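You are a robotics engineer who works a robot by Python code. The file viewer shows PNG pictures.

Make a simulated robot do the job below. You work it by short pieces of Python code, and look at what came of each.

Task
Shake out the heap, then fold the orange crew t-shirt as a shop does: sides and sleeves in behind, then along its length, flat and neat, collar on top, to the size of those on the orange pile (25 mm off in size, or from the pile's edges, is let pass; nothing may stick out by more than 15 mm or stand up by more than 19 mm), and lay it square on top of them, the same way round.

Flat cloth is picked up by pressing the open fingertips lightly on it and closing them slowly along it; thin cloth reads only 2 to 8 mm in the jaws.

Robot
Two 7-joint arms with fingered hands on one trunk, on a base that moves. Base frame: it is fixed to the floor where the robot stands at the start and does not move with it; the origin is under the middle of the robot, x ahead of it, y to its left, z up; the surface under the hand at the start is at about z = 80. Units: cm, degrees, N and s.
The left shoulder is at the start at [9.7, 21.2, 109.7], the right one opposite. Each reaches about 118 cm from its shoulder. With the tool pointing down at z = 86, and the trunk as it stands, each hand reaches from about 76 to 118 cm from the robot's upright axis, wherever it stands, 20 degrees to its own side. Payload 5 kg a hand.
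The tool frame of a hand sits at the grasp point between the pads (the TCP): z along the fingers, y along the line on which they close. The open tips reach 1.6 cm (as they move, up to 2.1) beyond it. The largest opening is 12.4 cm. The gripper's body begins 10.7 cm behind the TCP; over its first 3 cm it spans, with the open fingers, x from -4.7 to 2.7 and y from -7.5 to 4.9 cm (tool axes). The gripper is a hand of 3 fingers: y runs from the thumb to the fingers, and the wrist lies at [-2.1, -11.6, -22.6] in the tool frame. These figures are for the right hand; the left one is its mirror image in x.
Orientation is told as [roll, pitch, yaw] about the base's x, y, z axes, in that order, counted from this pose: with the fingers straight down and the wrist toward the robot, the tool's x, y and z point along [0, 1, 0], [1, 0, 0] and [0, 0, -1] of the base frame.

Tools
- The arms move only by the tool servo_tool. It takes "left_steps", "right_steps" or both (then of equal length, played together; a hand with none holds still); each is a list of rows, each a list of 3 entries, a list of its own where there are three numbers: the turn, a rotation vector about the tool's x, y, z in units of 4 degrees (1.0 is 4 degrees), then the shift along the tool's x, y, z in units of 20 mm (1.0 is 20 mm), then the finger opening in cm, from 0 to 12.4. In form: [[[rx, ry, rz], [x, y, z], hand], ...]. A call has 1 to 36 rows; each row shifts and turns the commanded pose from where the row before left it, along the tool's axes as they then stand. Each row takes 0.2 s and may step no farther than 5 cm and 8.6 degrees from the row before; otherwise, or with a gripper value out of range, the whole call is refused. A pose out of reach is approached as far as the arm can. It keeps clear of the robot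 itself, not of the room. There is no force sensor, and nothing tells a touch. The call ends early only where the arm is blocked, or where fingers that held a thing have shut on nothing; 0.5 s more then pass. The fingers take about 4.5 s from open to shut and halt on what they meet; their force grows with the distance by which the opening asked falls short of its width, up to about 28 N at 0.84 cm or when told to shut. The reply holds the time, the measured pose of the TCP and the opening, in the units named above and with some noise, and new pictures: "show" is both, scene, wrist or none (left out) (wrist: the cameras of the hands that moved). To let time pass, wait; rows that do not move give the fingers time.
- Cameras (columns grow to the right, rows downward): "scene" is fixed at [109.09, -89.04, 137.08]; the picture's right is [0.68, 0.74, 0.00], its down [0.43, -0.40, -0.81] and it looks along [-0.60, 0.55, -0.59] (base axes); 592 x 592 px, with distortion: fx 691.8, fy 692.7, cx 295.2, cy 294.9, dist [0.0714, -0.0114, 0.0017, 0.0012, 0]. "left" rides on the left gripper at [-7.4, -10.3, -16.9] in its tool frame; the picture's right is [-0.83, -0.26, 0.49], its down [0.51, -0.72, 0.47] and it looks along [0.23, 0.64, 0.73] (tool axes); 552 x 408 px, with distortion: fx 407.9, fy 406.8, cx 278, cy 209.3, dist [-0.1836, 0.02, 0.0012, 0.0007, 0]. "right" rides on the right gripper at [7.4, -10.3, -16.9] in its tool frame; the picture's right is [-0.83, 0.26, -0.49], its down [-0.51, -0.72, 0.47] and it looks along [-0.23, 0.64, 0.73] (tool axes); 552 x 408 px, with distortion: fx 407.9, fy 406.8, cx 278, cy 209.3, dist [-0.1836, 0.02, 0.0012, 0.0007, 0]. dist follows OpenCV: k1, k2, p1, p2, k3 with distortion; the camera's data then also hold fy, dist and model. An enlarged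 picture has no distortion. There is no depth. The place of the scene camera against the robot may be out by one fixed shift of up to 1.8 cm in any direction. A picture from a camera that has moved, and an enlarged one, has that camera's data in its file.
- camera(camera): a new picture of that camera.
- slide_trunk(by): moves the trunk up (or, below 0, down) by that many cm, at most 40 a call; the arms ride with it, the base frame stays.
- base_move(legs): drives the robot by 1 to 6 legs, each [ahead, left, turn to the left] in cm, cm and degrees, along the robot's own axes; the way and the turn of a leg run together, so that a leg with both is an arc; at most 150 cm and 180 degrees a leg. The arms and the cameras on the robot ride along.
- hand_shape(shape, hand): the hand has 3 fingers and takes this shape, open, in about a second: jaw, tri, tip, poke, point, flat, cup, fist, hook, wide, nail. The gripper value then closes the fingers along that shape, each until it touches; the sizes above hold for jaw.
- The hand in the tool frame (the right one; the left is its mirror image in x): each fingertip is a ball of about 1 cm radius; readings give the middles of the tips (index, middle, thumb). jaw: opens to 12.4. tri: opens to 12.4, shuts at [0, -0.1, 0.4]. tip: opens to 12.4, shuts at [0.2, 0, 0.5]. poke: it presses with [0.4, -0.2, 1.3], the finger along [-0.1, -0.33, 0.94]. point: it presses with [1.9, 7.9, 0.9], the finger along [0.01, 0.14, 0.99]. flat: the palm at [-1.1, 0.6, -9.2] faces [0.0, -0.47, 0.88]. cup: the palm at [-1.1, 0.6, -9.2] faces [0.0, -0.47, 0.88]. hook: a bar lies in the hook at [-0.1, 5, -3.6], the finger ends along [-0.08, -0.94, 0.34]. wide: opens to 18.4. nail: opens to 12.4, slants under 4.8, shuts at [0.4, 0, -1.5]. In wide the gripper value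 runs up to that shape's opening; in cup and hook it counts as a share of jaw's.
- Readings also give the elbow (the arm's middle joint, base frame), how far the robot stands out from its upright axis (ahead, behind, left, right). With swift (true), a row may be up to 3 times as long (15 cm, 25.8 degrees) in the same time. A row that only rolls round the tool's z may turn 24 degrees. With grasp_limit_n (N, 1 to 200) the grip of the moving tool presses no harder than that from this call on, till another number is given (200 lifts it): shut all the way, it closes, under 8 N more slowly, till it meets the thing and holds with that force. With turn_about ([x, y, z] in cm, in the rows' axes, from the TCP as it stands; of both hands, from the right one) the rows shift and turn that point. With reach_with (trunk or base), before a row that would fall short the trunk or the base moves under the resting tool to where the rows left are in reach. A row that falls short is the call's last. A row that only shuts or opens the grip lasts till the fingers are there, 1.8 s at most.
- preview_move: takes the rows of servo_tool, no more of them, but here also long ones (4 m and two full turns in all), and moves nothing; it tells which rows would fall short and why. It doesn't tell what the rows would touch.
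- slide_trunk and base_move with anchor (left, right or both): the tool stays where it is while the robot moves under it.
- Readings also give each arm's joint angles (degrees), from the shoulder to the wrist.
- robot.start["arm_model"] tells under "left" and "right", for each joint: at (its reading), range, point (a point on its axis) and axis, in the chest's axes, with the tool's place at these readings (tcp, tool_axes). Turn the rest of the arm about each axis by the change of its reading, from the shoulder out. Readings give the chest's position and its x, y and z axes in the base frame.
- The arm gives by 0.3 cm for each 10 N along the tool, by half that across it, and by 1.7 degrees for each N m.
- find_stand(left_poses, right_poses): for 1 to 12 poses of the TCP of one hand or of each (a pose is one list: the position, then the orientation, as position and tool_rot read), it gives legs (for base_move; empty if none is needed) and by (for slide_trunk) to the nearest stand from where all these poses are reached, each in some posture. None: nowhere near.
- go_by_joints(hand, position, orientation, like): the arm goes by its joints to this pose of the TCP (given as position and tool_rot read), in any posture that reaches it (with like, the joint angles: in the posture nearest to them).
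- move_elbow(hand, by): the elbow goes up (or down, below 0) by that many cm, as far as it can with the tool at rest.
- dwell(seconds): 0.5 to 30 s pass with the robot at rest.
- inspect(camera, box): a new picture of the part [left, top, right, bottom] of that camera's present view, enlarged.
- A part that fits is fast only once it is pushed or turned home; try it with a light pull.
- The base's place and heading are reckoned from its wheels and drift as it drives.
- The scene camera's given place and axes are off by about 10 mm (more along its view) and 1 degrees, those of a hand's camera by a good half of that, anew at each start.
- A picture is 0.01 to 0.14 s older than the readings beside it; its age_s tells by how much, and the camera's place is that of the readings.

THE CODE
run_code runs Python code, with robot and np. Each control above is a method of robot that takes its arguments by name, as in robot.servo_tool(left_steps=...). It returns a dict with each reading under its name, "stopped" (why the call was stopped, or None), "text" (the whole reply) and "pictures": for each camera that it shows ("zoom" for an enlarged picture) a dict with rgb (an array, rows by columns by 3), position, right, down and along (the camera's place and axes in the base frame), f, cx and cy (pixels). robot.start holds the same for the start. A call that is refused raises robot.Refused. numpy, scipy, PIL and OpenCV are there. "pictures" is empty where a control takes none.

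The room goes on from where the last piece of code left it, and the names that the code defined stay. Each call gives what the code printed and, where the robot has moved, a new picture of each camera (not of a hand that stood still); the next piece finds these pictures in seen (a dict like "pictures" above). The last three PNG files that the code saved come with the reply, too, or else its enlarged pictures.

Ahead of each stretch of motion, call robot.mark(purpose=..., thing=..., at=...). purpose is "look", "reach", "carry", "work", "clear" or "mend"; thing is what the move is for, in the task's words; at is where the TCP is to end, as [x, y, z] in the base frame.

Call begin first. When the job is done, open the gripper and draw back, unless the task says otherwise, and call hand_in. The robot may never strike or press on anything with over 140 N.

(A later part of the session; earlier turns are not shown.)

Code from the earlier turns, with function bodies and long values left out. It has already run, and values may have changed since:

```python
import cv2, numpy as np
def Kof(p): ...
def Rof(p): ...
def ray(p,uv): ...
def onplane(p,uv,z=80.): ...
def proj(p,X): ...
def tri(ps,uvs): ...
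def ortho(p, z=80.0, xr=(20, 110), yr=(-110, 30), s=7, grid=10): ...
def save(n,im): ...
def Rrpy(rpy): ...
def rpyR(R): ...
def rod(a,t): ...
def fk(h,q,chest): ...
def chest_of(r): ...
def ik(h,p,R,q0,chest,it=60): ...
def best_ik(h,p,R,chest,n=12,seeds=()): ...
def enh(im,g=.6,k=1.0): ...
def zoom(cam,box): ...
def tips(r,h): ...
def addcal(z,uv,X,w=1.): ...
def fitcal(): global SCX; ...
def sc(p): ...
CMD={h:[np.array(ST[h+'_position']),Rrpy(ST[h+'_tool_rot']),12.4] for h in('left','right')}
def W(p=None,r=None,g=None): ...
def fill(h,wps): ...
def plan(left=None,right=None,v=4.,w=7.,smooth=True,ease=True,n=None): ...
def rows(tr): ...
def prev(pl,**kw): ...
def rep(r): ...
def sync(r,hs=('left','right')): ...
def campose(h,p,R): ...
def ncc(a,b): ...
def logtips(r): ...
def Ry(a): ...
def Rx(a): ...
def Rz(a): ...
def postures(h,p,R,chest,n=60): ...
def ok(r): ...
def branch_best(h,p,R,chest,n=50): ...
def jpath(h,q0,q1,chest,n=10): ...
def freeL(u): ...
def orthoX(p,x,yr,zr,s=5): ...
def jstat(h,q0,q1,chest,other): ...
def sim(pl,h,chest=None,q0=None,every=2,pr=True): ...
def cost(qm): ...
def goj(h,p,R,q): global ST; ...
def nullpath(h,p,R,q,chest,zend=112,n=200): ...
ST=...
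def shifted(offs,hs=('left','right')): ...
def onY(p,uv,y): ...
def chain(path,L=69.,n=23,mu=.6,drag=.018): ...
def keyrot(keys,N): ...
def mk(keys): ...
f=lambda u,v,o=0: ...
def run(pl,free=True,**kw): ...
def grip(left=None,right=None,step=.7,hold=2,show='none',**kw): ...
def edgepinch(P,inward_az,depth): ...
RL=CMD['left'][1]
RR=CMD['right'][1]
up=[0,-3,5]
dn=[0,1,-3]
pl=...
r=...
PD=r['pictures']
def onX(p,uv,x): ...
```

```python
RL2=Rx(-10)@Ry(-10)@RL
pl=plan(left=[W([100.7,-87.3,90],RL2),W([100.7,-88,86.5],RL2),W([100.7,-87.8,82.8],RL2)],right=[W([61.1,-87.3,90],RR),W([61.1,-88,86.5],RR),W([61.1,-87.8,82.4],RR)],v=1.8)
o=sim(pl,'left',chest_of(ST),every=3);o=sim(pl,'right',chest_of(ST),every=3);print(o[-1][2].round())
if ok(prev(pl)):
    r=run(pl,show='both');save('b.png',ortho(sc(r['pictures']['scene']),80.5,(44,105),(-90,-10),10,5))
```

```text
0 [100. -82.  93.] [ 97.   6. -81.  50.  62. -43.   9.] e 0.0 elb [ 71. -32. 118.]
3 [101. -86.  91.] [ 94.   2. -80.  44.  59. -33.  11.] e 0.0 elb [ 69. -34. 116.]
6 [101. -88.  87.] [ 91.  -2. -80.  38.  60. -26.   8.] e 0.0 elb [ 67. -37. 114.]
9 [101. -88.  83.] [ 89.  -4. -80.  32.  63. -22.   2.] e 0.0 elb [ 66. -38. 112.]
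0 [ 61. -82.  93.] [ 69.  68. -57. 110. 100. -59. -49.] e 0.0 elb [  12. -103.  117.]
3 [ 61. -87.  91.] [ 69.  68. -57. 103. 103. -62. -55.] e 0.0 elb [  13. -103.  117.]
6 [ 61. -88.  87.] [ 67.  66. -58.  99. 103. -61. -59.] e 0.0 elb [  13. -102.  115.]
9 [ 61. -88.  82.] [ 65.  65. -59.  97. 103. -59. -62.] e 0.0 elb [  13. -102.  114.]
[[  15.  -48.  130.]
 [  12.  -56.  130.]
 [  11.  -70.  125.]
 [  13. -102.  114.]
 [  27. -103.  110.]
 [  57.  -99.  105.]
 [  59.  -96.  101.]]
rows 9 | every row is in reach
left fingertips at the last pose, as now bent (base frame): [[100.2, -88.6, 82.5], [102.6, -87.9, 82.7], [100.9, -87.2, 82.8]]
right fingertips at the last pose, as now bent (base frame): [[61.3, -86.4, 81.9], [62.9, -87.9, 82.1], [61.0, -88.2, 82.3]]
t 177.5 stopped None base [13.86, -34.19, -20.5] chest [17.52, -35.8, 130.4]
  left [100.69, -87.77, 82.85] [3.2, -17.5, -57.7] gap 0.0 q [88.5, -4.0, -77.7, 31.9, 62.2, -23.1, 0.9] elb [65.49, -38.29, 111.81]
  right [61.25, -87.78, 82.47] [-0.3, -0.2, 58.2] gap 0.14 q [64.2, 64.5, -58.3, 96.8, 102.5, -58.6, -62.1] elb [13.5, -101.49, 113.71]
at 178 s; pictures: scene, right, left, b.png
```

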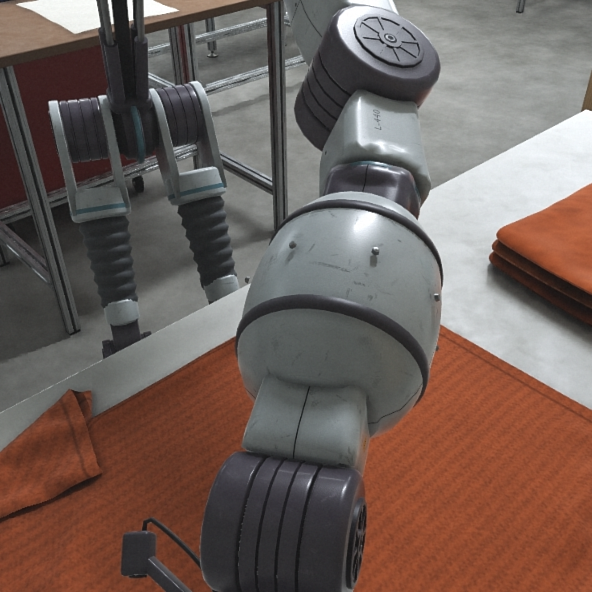

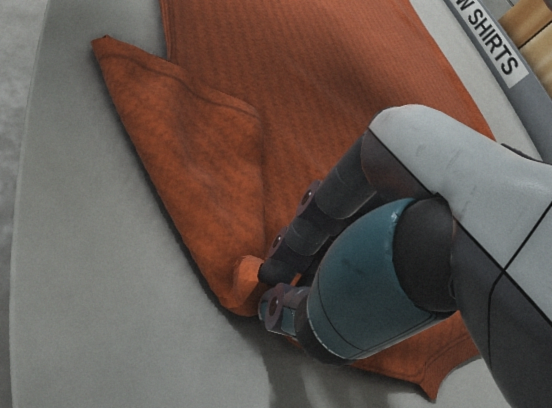

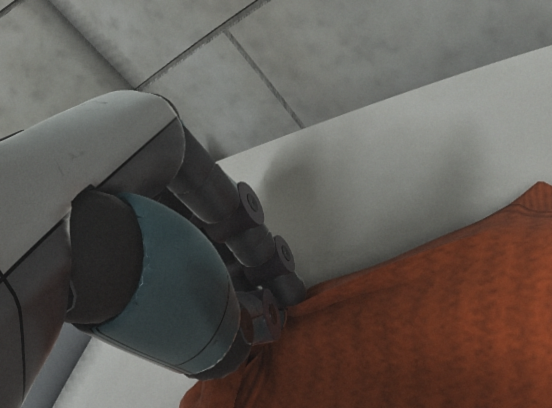

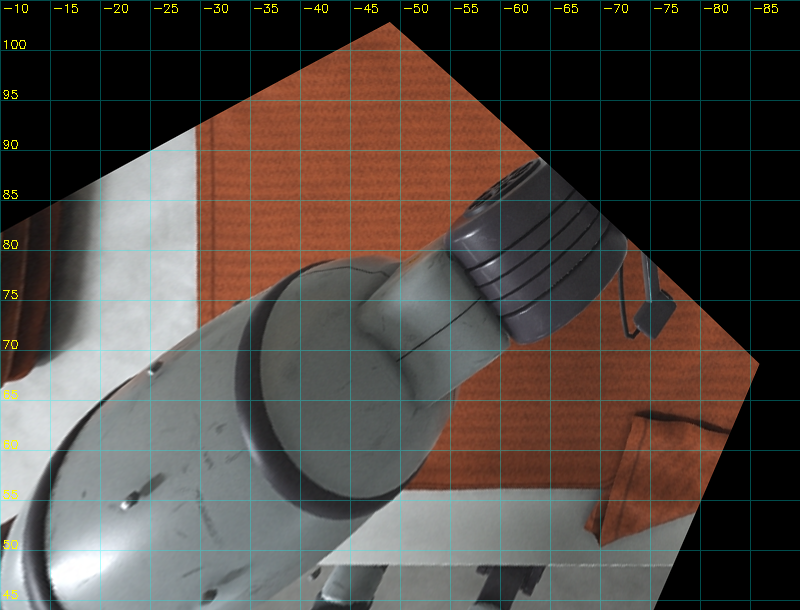

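```python
robot.mark(purpose='clear',thing='let go of the shoulders of the orange t-shirt',at=[100.7,-87.8,88])
r=grip(left=2.2,right=2.2,step=.8,hold=1,quiet=True)
T=[[101,-88,80],[112,-70,81],[95,-68,80],[105,-30,80],[81,-94,80],[56,-30,80]]
for h,p,r_ in(('left',[94,-60,108],[0,0,-40]),('left',[96,-52,112],[0,0,-35]),('right',[80,-88,108],[0,0,25]),('right',[84,-90,110],[0,0,35])):
    print(h,proj(campose(h,p,Rrpy(r_)),T).round().tolist())
pl=plan(left=[W(CMD['left'][0]+[0,0,6],None,3),W([97,-72,102],[2,-6,-48],3.5),W([95,-52,111],[0,0,-38],3.5)],right=[W(CMD['right'][0]+[0,0,6],None,3),W([68,-89,101],[0,0,46],3.5),W([81,-89,109],[0,0,30],3.5)],v=4)
o=sim(pl,'right',chest_of(ST),every=4);print([a[2][5].round().tolist() for a in o[::3]])
if ok(prev(pl)):
    robot.mark(purpose='reach',thing='far sleeve and far hem corner of the orange t-shirt',at=[81,-89,109])
    r=run(pl,show='both');PE=r['pictures']
    save('a.png',np.hstack([ortho(PE[k],80.5,(45,126),(-105,-15),8,10) for k in('left','right')]));save('b.png',ortho(sc(PE['scene']),80.5,(44,105),(-90,-10),10,5))
```

```text
left [[439.0, 150.0], [310.0, 242.0], [425.0, 304.0], [205.0, 545.0], [606.0, 138.0], [-1000.0, -1000.0]]
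left [[497.0, 125.0], [372.0, 204.0], [482.0, 263.0], [257.0, 488.0], [646.0, 127.0], [-1000.0, -1000.0]]
right [[271.0, 270.0], [243.0, 141.0], [147.0, 177.0], [71.0, -9.0], [196.0, 410.0], [-1000.0, -1000.0]]
right [[251.0, 297.0], [246.0, 165.0], [142.0, 187.0], [105.0, 4.0], [144.0, 423.0], [-1000.0, -1000.0]]
0 [ 61. -88.  82.] [ 64.  64. -58.  97. 103. -59. -62.] e 0.0 elb [  13. -102.  114.]
4 [ 63. -88.  94.] [ 71.  67. -55. 102. 103. -64. -51.] e 0.0 elb [  13. -103.  118.]
8 [ 69. -89. 102.] [ 80.  63. -54.  98.  99. -68. -38.] e 0.0 elb [  18. -103.  119.]
12 [ 77. -89. 107.] [ 88.  54. -56.  90.  91. -71. -25.] e 0.0 elb [  26. -101.  120.]
14 [ 81. -89. 109.] [ 91.  50. -56.  86.  88. -72. -21.] e 0.0 elb [  29. -100.  120.]
[[57.0, -99.0, 105.0], [57.0, -99.0, 114.0], [59.0, -99.0, 121.0], [63.0, -98.0, 126.0], [69.0, -97.0, 130.0]]
rows 14 | every row is in reach
left fingertips at the last pose, as now bent (base frame): [[96.1, -53.9, 110.4], [97.7, -51.9, 110.4], [93.3, -50.5, 110.6]]
right fingertips at the last pose, as now bent (base frame): [[82.4, -87.1, 108.4], [83.6, -89.2, 108.4], [79.2, -90.1, 108.5]]
t 182.6 stopped None base [13.86, -34.19, -20.5] chest [17.55, -35.84, 130.24]
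  left [95.05, -51.87, 110.86] [-0.3, 0.1, -37.9] gap 3.42 q [104.4, 42.1, -75.0, 97.3, 63.7, -70.7, 38.4] elb [72.21, -2.11, 125.62]
  right [81.06, -89.02, 108.89] [0.1, 0.1, 29.9] gap 3.35 q [91.9, 50.2, -56.9, 85.5, 88.5, -71.5, -21.0] elb [29.5, -100.01, 120.09]
at 183 s; pictures: scene, right, left, a.png, b.png
```

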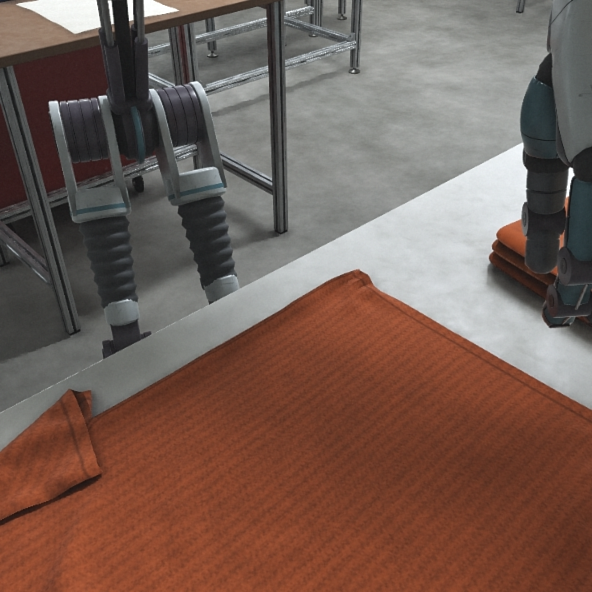

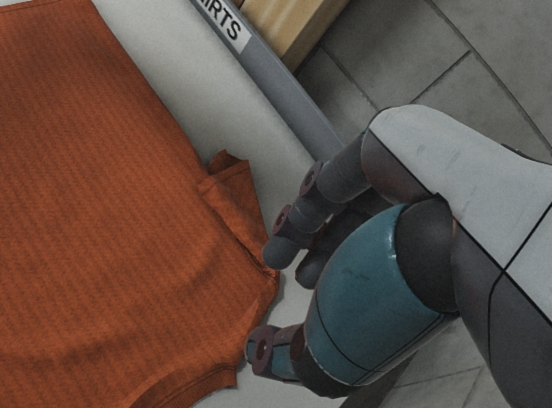

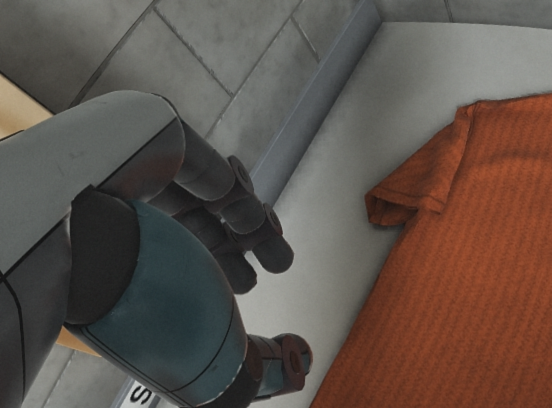

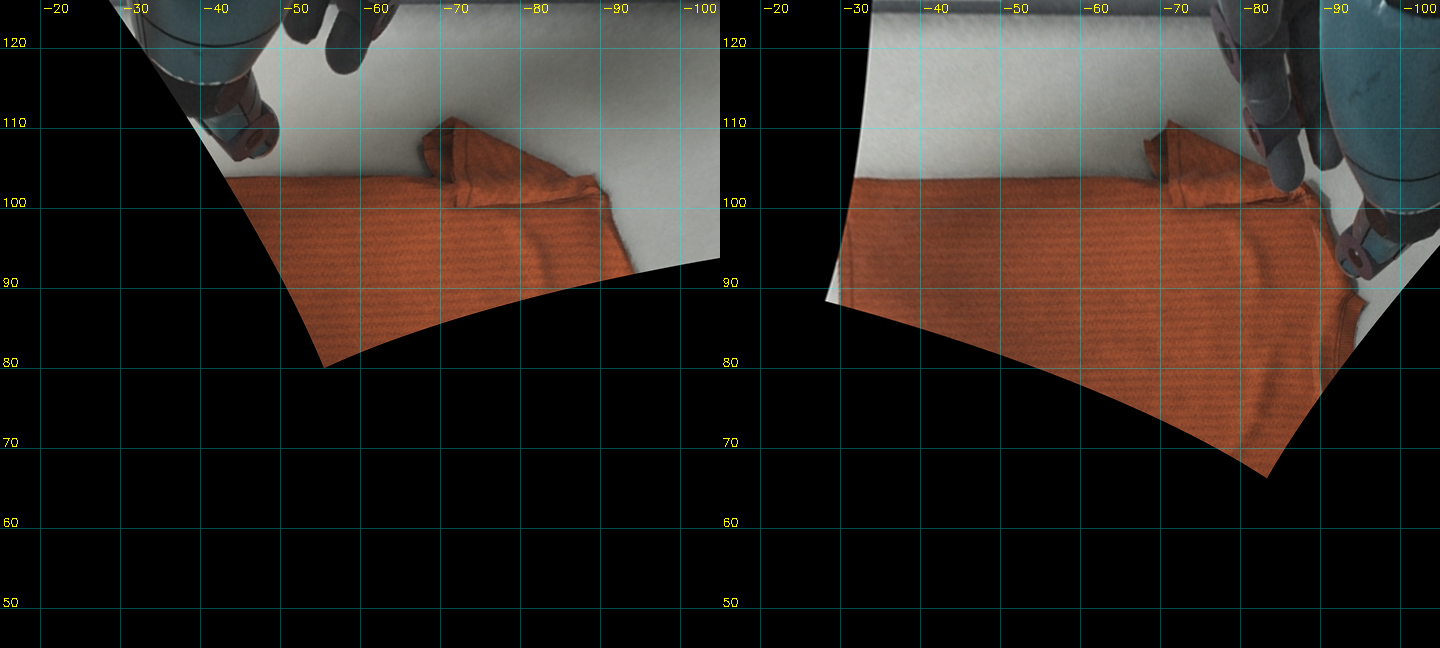

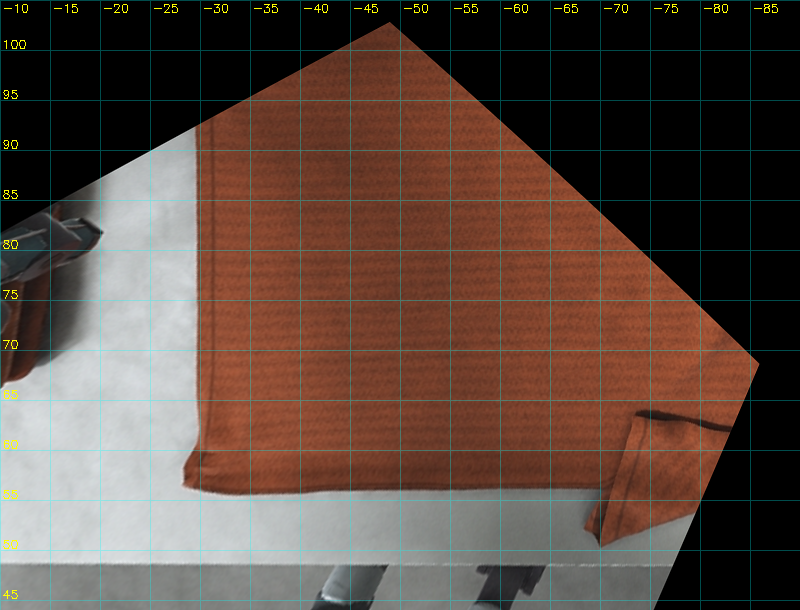

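```python
sl_=zoom('left',[340,85,520,250]);sr_=zoom('right',[165,135,335,300]);ss_=zoom('scene',[0,375,150,525])
save('a.png',cv2.resize(np.hstack([enh(sl_['rgb'],.7,1.4),enh(sr_['rgb'],.7,1.4)]),None,fx=1.4,fy=1.4,interpolation=cv2.INTER_CUBIC));save('b.png',enh(ss_['rgb'],.7,1.4))
save('c.png',enh(zoom('scene',[310,245,420,335])['rgb'],.7,1.4))
```

```text
at 183 s; pictures: a.png, b.png, c.png
```

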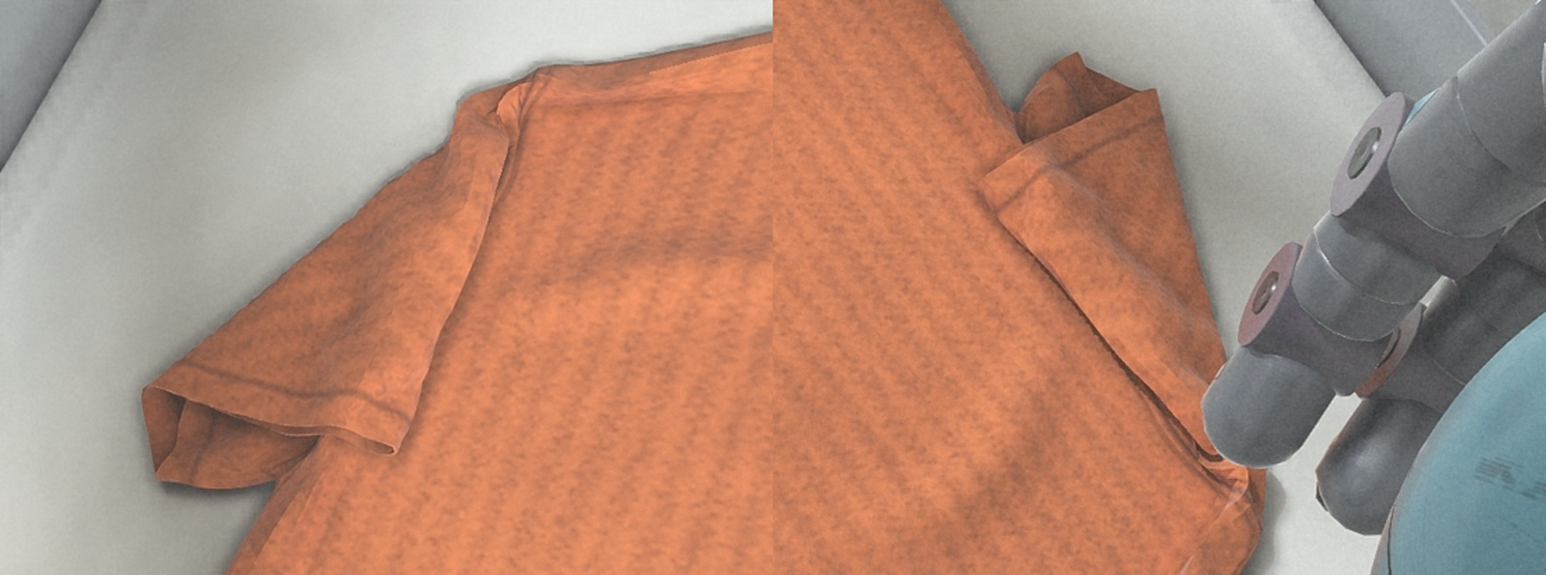

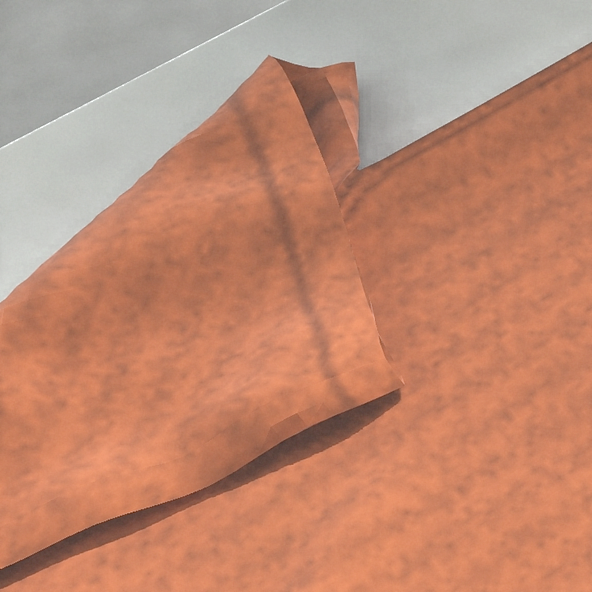

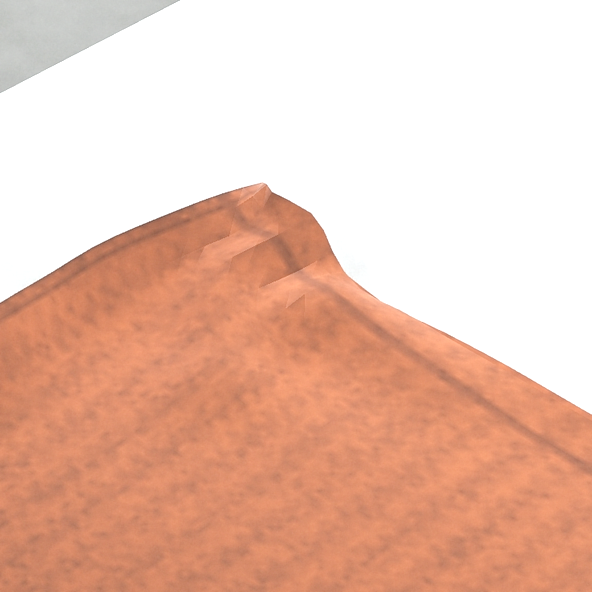

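```python
g=lambda u,v,o=0:((u-o)/1.4,v/1.4)
for n,a,b in(('top corner',(398,452),(977,182)),('fold corner',(143,388),(1157,89)),('underarm corner',(157,481),(1077,52)),('stitch',(413,420),(997,212)),('cuff kink',(335,431),(1030,143)),('stitch kink',(352,395),(1050,168)),('shoulder',(535,70),(1250,480))):
    X,e=tri([sl_,sr_],[g(*a),g(*b,772.8)]);print(n,X.round(1),np.round(e,2))
def hmatch(p1,p2,xy,rad=3,zs=np.arange(79,84,.1),s=12):
    best=[]
    for z in zs:
        A=ortho(p1,z,(xy[0]-rad,xy[0]+rad),(xy[1]-rad,xy[1]+rad),s,0)[...,0].astype(np.float32);B=ortho(p2,z,(xy[0]-rad,xy[0]+rad),(xy[1]-rad,xy[1]+rad),s,0)[...,0].astype(np.float32)
        A=cv2.GaussianBlur(A,(0,0),1.5)-cv2.GaussianBlur(A,(0,0),7);B=cv2.GaussianBlur(B,(0,0),1.5)-cv2.GaussianBlur(B,(0,0),7)
        k=6;m=cv2.matchTemplate(A,B[k:-k,:],cv2.TM_CCOEFF_NORMED);best.append((m.max(),z,(m.argmax()-k)/s))
    return np.round(max(best),2)
for xy in((96,-72),(96,-67),(102.5,-76),(106,-74.5),(96,-78)):print(xy,hmatch(sl_,sr_,xy,2))
```

```text
top corner [ 99.9 -71.9  80.6] [0.05 0.05]
fold corner [110.9 -71.3  80.9] [0.14 0.14]
underarm corner [108.9 -67.9  80. ] [0.06 0.06]
stitch [ 99.9 -73.4  80.5] [0.02 0.02]
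cuff kink [102.2 -71.6  81.7] [0.19 0.19]
stitch kink [102.  -73.1  82.1] [0.15 0.15]
shoulder [100.3 -88.1  83.6] [0.16 0.16]
(96, -72) [ 0.96 80.    0.08]
(96, -67) [ 2.60e-01  8.39e+01 -8.00e-02]
(102.5, -76) [ 0.77 82.1  -0.25]
(106, -74.5) [ 0.83 81.5  -0.42]
(96, -78) [ 0.92 80.2   0.  ]
at 183 s; pictures: none, as the robot has not moved
```

```python
pl=plan(left=[W([100,-36,99],[0,0,-15],3.2),W([102.5,-31,88.5],[0,0,0],3)],right=[W([94,-79,98],[0,-3,14],3.6),W([100.8,-74,87],[0,-6,6],3.6)],v=3.5)
o=sim(pl,'right',chest_of(ST),every=4)
if ok(prev(pl)):
    robot.mark(purpose='reach',thing='far sleeve and far hem corner of the orange t-shirt',at=[101,-73.7,82])
    r=run(pl,show='wrist');PF=r['pictures']
    save('a.png',np.hstack([ortho(PF['left'],80.1,(90,114),(-48,-22),22,2),ortho(PF['right'],81,(90,114),(-86,-60),22,2)]))
```

```text
0 [ 81. -89. 109.] [ 92.  50. -57.  86.  88. -72. -21.] e 0.0 elb [  29. -100.  120.]
4 [ 89. -83. 103.] [ 91.  41. -61.  82.  76. -63.  -7.] e 0.0 elb [ 36. -96. 117.]
8 [ 97. -77.  94.] [ 87.  31. -65.  74.  62. -54.   7.] e 0.0 elb [ 41. -91. 113.]
11 [101. -74.  87.] [ 84.  25. -67.  66.  54. -47.  13.] e 0.0 elb [ 44. -86. 110.]
rows 11 | every row is in reach
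left fingertips at the last pose, as now bent (base frame): [[105.2, -31.9, 88.1], [105.2, -29.4, 88.1], [99.8, -31.0, 88.3]]
right fingertips at the last pose, as now bent (base frame): [[103.4, -72.7, 86.8], [103.6, -75.1, 86.8], [98.1, -74.3, 86.4]]
t 185.3 stopped None base [13.86, -34.19, -20.5] chest [17.46, -35.83, 130.37]
  left [102.48, -30.99, 88.59] [0.0, -0.3, 0.0] gap 2.81 q [88.2, 53.6, -79.6, 94.2, 40.5, -66.4, 70.5] elb [66.4, 7.51, 117.8]
  right [100.68, -73.9, 87.08] [-0.1, -5.9, 6.0] gap 3.56 q [84.4, 25.0, -66.9, 66.2, 54.0, -47.3, 13.7] elb [43.8, -86.49, 110.39]
at 185 s; pictures: scene, right, left, a.png
```

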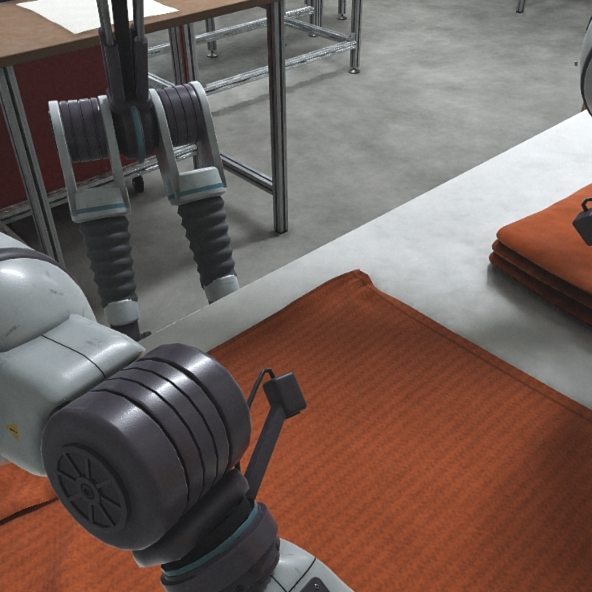

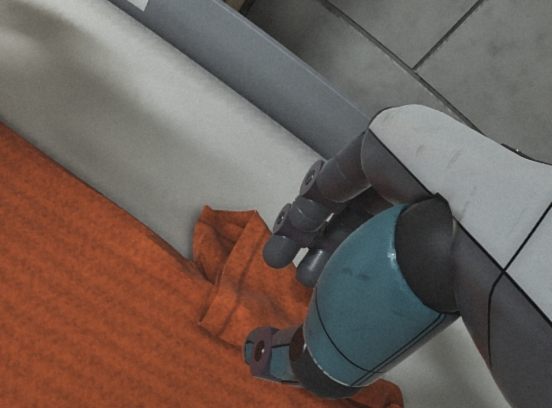

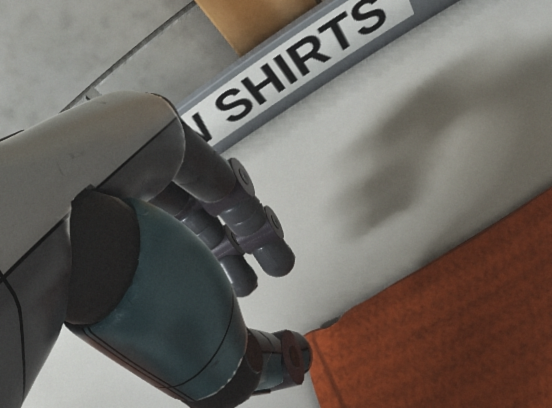

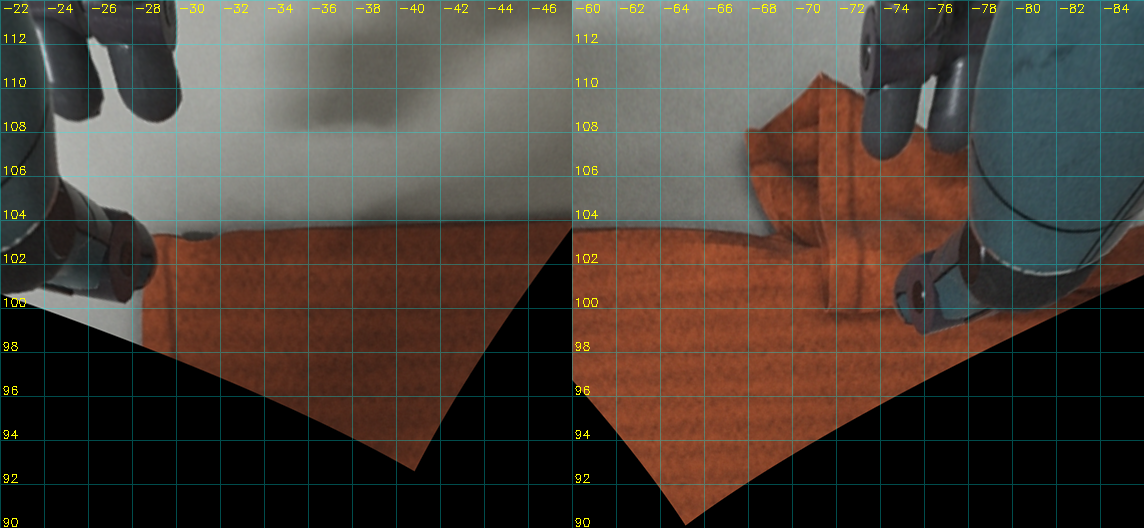

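```python
r=run(plan(left=[W([103.2,-30.9,81.65],[0,0,0],3)],right=[W([100.7,-73.7,82.35],[0,-6,6],3.2)],v=1.6),free=False,show='wrist')
im1=np.hstack([enh(zoom('left',[200,200,460,400])['rgb'],.7,1.4),enh(zoom('right',[130,200,390,400])['rgb'],.7,1.4)])
if not r['stopped']:
    r=grip(left=0,right=0,step=.6,show='wrist')
    save('a.png',np.vstack([im1,np.hstack([enh(zoom('left',[200,200,460,400])['rgb'],.7,1.4),enh(zoom('right',[130,200,390,400])['rgb'],.7,1.4)])]))
```

```text
t 186.8 stopped None base [13.86, -34.19, -20.5] chest [17.42, -35.83, 130.4]
  left [103.23, -30.93, 81.83] [0.0, 0.2, 0.0] gap 2.81 q [84.3, 51.0, -81.0, 88.5, 37.6, -61.2, 71.5] elb [66.39, 5.9, 115.11]
  right [100.68, -73.72, 82.39] [-0.1, -6.0, 6.0] gap 3.28 q [81.8, 23.3, -67.0, 62.5, 53.1, -43.6, 12.1] elb [43.79, -85.09, 108.41]
t 190.5 stopped None base [13.86, -34.19, -20.5] chest [17.49, -35.84, 130.39]
  left [103.21, -30.91, 81.64] [0.1, 0.1, 0.0] gap 0.4 q [84.2, 51.0, -81.0, 88.6, 37.3, -61.1, 71.7] elb [66.41, 5.87, 115.01]
  right [100.74, -73.74, 82.32] [-0.1, -6.0, 6.0] gap 0.36 q [81.8, 23.3, -67.0, 62.5, 53.0, -43.6, 12.1] elb [43.79, -85.09, 108.41]
at 191 s; pictures: scene, right, left, a.png
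```

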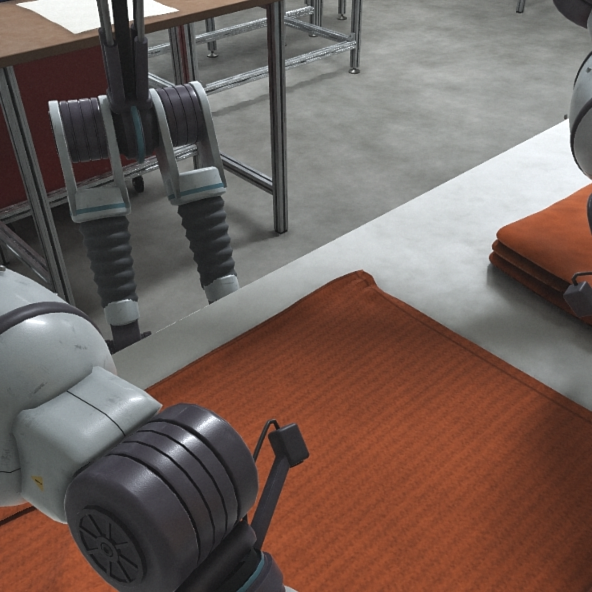

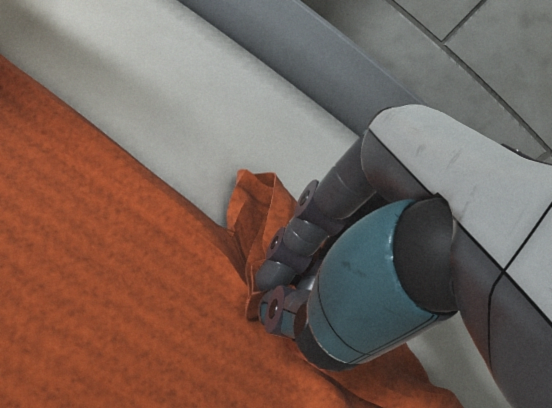

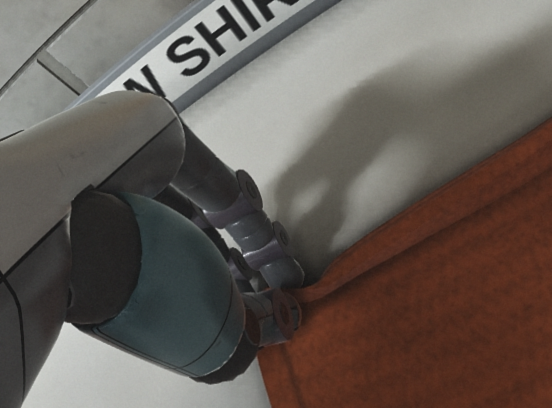

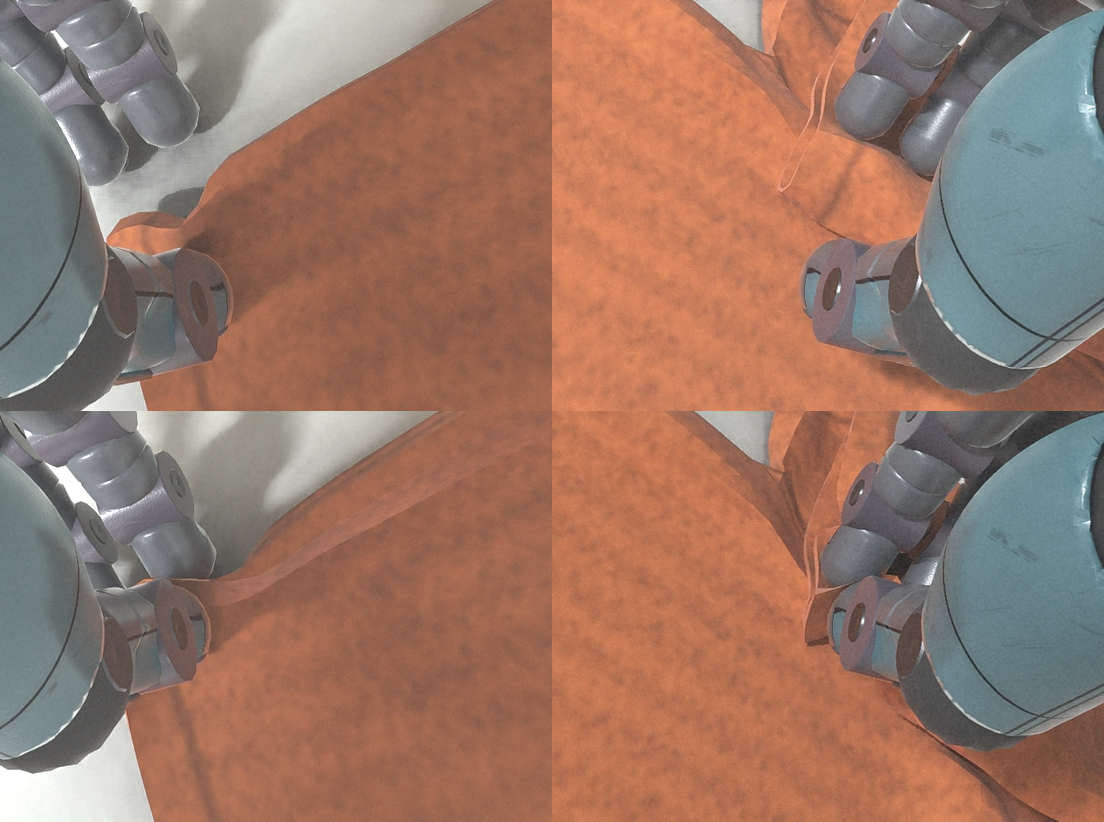

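```python
pl=plan(left=[W([102.3,-30.9,85],[0,-2,0])],right=[W([101.5,-76,91],[0,-6,14])],v=2.2)
if ok(prev(pl)):
    robot.mark(purpose='work',thing='fold the far side and sleeve of the orange t-shirt in',at=[72.6,-80,82.7])
    r=run(pl,show='wrist')
    save('a.png',np.hstack([enh(zoom('left',[352,60,552,260])['rgb'],.7,1.4),enh(zoom('right',[130,200,390,400])['rgb'],.7,1.4)]))
```

```text
rows 5 | every row is in reach
left fingertips at the last pose, as now bent (base frame): [[103.5, -31.9, 84.6], [103.0, -29.4, 84.8], [101.7, -31.1, 84.8]]
right fingertips at the last pose, as now bent (base frame): [[102.4, -75.2, 90.6], [102.5, -77.3, 90.8], [101.0, -76.1, 90.8]]
t 192.2 stopped None base [13.86, -34.19, -20.5] chest [17.56, -35.81, 130.3]
  left [102.37, -30.93, 84.97] [0.0, -1.6, 0.0] gap 0.32 q [85.2, 53.0, -79.8, 93.3, 36.2, -64.0, 72.8] elb [66.01, 7.29, 116.01]
  right [101.58, -76.02, 90.94] [0.0, -6.1, 13.9] gap 0.32 q [87.5, 25.2, -65.3, 62.1, 66.5, -48.4, -3.2] elb [44.69, -87.0, 112.58]
at 192 s; pictures: scene, right, left, a.png
```

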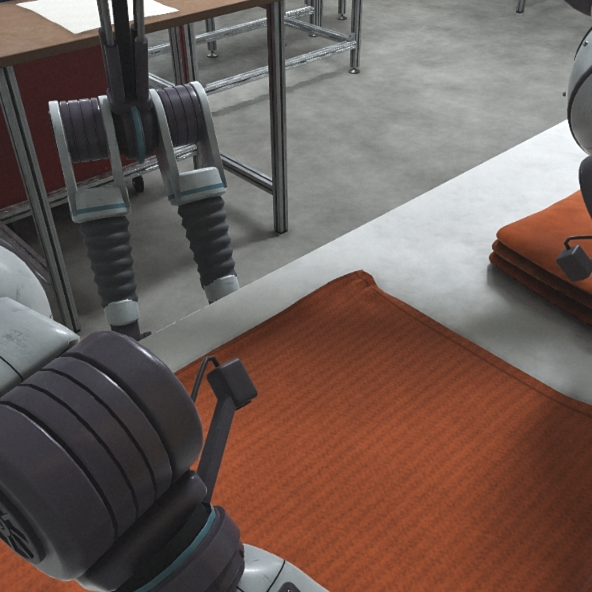

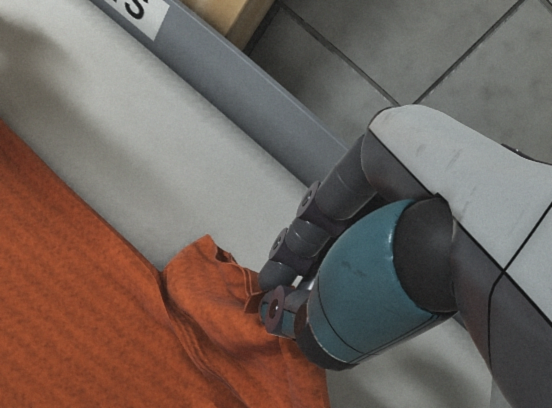

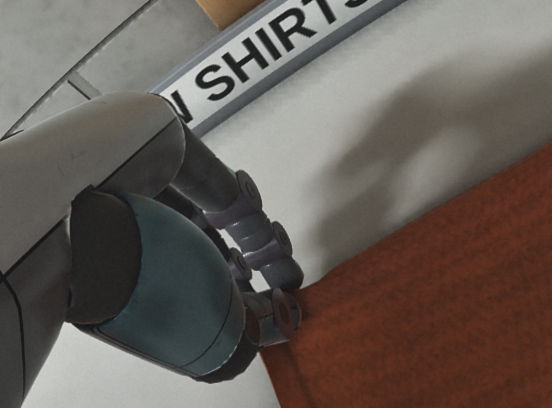

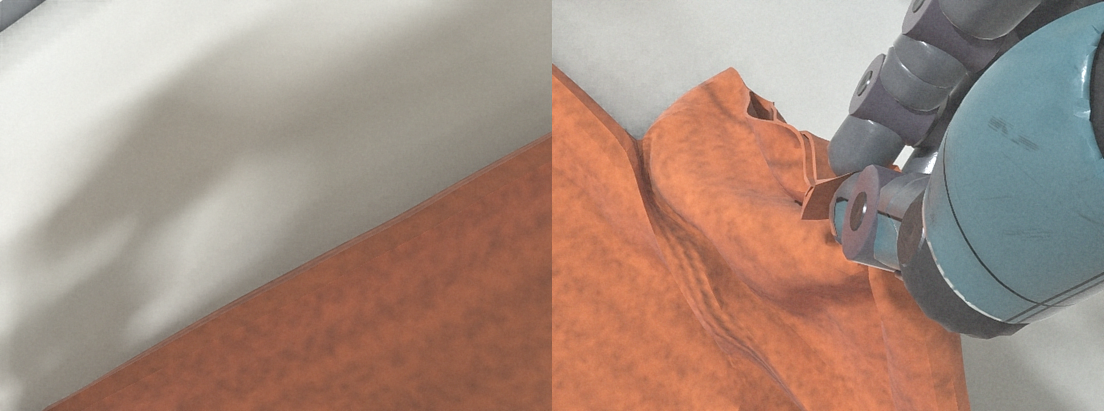

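```python
pl=plan(left=[W([99.5,-30.9,87.2],[0,-6,0]),W([93.5,-30.9,88.2],[0,-12,0]),W([88,-30.9,86],[0,-20,0]),W([85,-30.9,83.4],[0,-24,0])],
        right=[W([100.5,-79,96],[0,-6,24]),W([93.5,-79.3,98],[0,-6,36]),W([82.5,-79.3,92.5],[0,-6,48]),W([75.6,-79.3,85],[0,-6,54])],v=2.6,w=5)
o=sim(pl,'right',chest_of(ST),every=4);o=sim(pl,'left',chest_of(ST),every=4)
if ok(prev(pl)):
    r=run(pl,show='both');PG=r['pictures']
    save('a.png',np.hstack([ortho(PG[k],80.5,(60,110),(-100,-22),9,5) for k in('left','right')]))
```

```text
0 [102. -76.  91.] [ 87.  25. -65.  62.  67. -48.  -3.] e 0.0 elb [ 45. -87. 113.]
4 [ 99. -79.  97.] [ 90.  29. -61.  62.  82. -56. -26.] e 0.0 elb [ 43. -90. 115.]
8 [ 89. -79.  97.] [ 85.  39. -59.  77.  90. -61. -35.] e 0.0 elb [ 36. -95. 114.]
12 [ 81. -79.  91.] [ 78.  45. -58.  85.  95. -61. -44.] e 0.0 elb [ 30. -97. 111.]
16 [ 76. -79.  85.] [ 71.  49. -58.  88.  97. -58. -52.] e 0.0 elb [ 25. -98. 109.]
0 [102. -31.  85.] [ 85.  53. -80.  93.  36. -64.  73.] e 0.0 elb [ 66.   7. 116.]
4 [ 97. -31.  88.] [ 84.  57. -80. 106.  26. -69.  82.] e 0.0 elb [ 64.  11. 117.]
8 [ 91. -31.  88.] [ 79.  61. -82. 117.  13. -74.  91.] e 0.0 elb [ 62.  13. 116.]
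12 [ 87. -31.  86.] [ 75.  61. -84. 122.   1. -78.  98.] e 0.0 elb [ 61.  13. 114.]
16 [ 85. -31.  83.] [ 72.  60. -86. 123.  -7. -80. 101.] e 0.0 elb [ 60.  13. 112.]
rows 16 | every row is in reach
left fingertips at the last pose, as now bent (base frame): [[86.3, -31.9, 83.4], [85.7, -29.4, 83.5], [84.5, -31.1, 82.9]]
right fingertips at the last pose, as now bent (base frame): [[75.7, -78.2, 84.7], [77.2, -79.8, 84.9], [75.3, -79.9, 84.9]]
t 196.4 stopped None base [13.87, -34.19, -20.5] chest [17.57, -35.84, 130.27]
  left [85.01, -30.93, 83.41] [-0.1, -24.0, 0.1] gap 0.32 q [71.8, 59.9, -86.3, 122.7, -6.5, -80.4, 101.5] elb [59.99, 13.2, 112.32]
  right [75.61, -79.44, 85.08] [0.2, -6.2, 54.3] gap 0.32 q [70.9, 48.6, -57.4, 87.5, 97.6, -58.9, -52.8] elb [25.39, -97.51, 108.9]
at 196 s; pictures: scene, right, left, a.png
```

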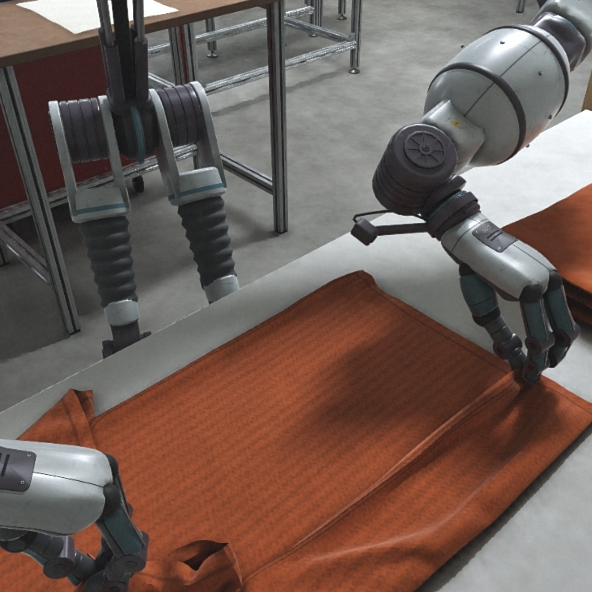

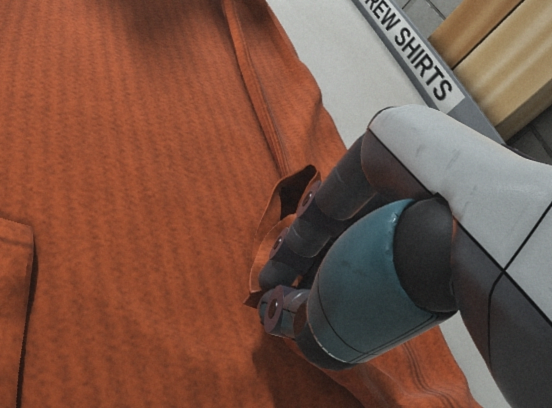

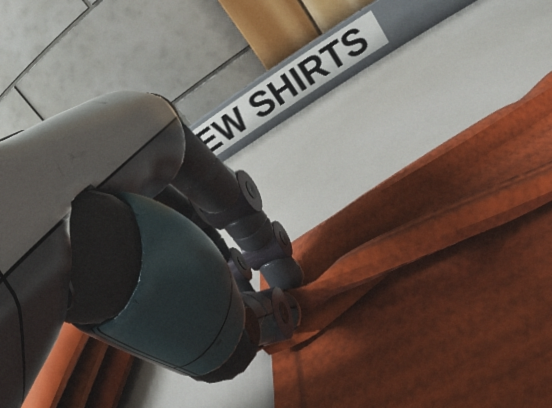

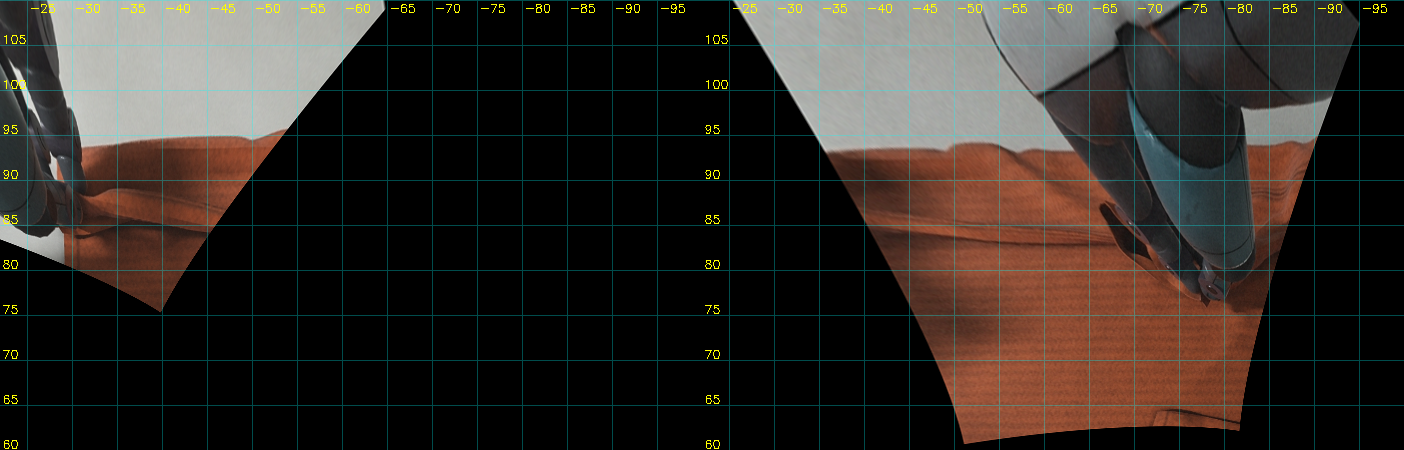

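```python
save('a.png',ortho(sc(PG['scene']),80.5,(48,104),(-88,-20),13,5))
save('b.png',np.hstack([enh(zoom('right',[190,90,400,330])['rgb'],.7,1.4),enh(zoom('right',[290,260,500,408])['rgb'],.7,1.4)]))
save('c.png',enh(zoom('scene',[60,430,360,592])['rgb'],.7,1.4))
```

```text
at 197 s; pictures: a.png, b.png, c.png
```

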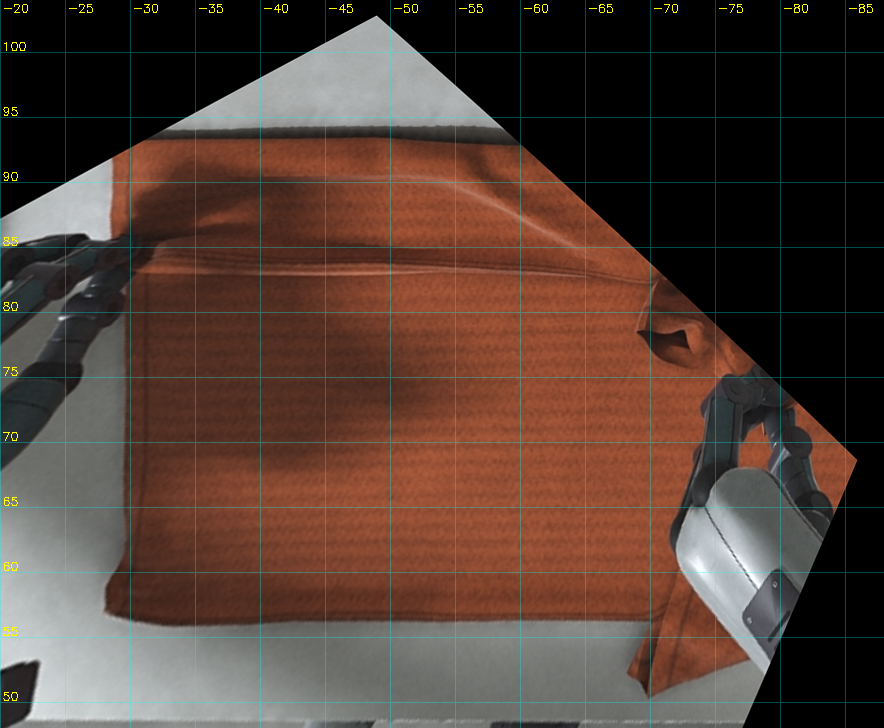

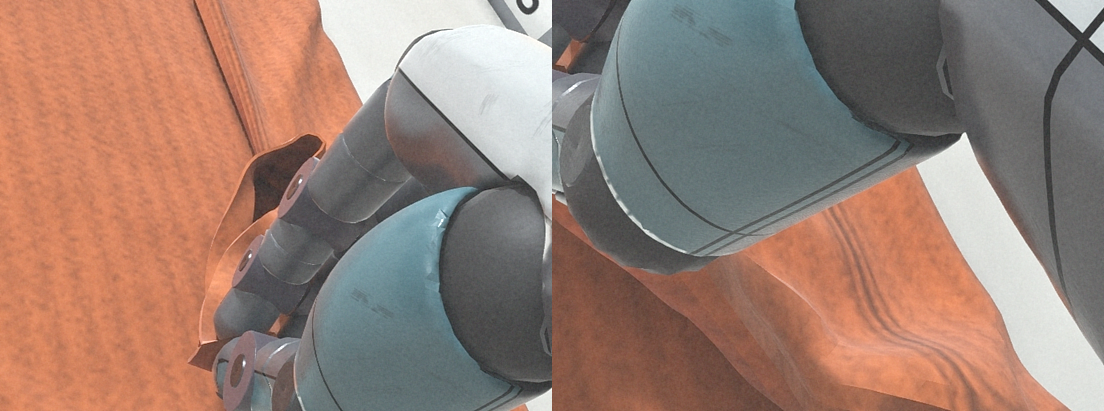

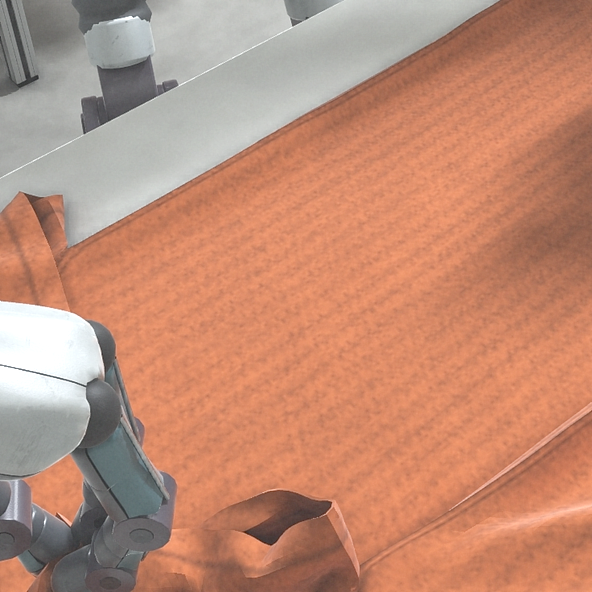

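```python
r=run(plan(left=[W([84.6,-31.1,82.9],[0,-28,0])],right=[W([75.2,-80.3,82.7],[0,-8,54])],v=1.3),quiet=True)
robot.mark(purpose='clear',thing='let go of the far side of the orange t-shirt',at=[84,-31,90])
r=grip(left=2.0,right=2.4,step=.7,hold=1,quiet=True)
pl=plan(left=[W([83.8,-31.1,86],[0,-26,0],2.6),W([76,-28,97],[0,-10,-25],3)],right=[W([75,-80.3,86.5],[0,-8,54],3),W([69,-79,98],[0,-2,40],3.2)],v=3)
if ok(prev(pl)):
    r=run(pl,show='both');PH=r['pictures']
    save('a.png',np.hstack([ortho(PH[k],80.5,(48,104),(-100,-22),9,5) for k in('left','right')]));save('b.png',ortho(sc(PH['scene']),80.5,(48,104),(-88,-20),13,5))
```

```text
rows 7 | every row is in reach
left fingertips at the last pose, as now bent (base frame): [[77.3, -29.6, 96.8], [78.5, -27.4, 96.8], [74.1, -27.1, 96.3]]
right fingertips at the last pose, as now bent (base frame): [[70.1, -77.0, 97.5], [71.6, -78.8, 97.5], [67.2, -80.4, 97.5]]
t 201.4 stopped None base [13.86, -34.19, -20.5] chest [17.55, -35.82, 130.28]
  left [75.95, -27.98, 96.94] [0.0, -10.3, -25.1] gap 3.06 q [84.4, 79.6, -81.8, 139.9, 27.6, -60.1, 72.1] elb [53.19, 23.1, 124.49]
  right [68.98, -78.92, 97.87] [0.0, -1.9, 39.8] gap 3.2 q [76.1, 60.7, -56.7, 109.0, 87.4, -59.6, -20.5] elb [18.8, -101.81, 116.0]
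at 201 s; pictures: scene, right, left, a.png, b.png
```

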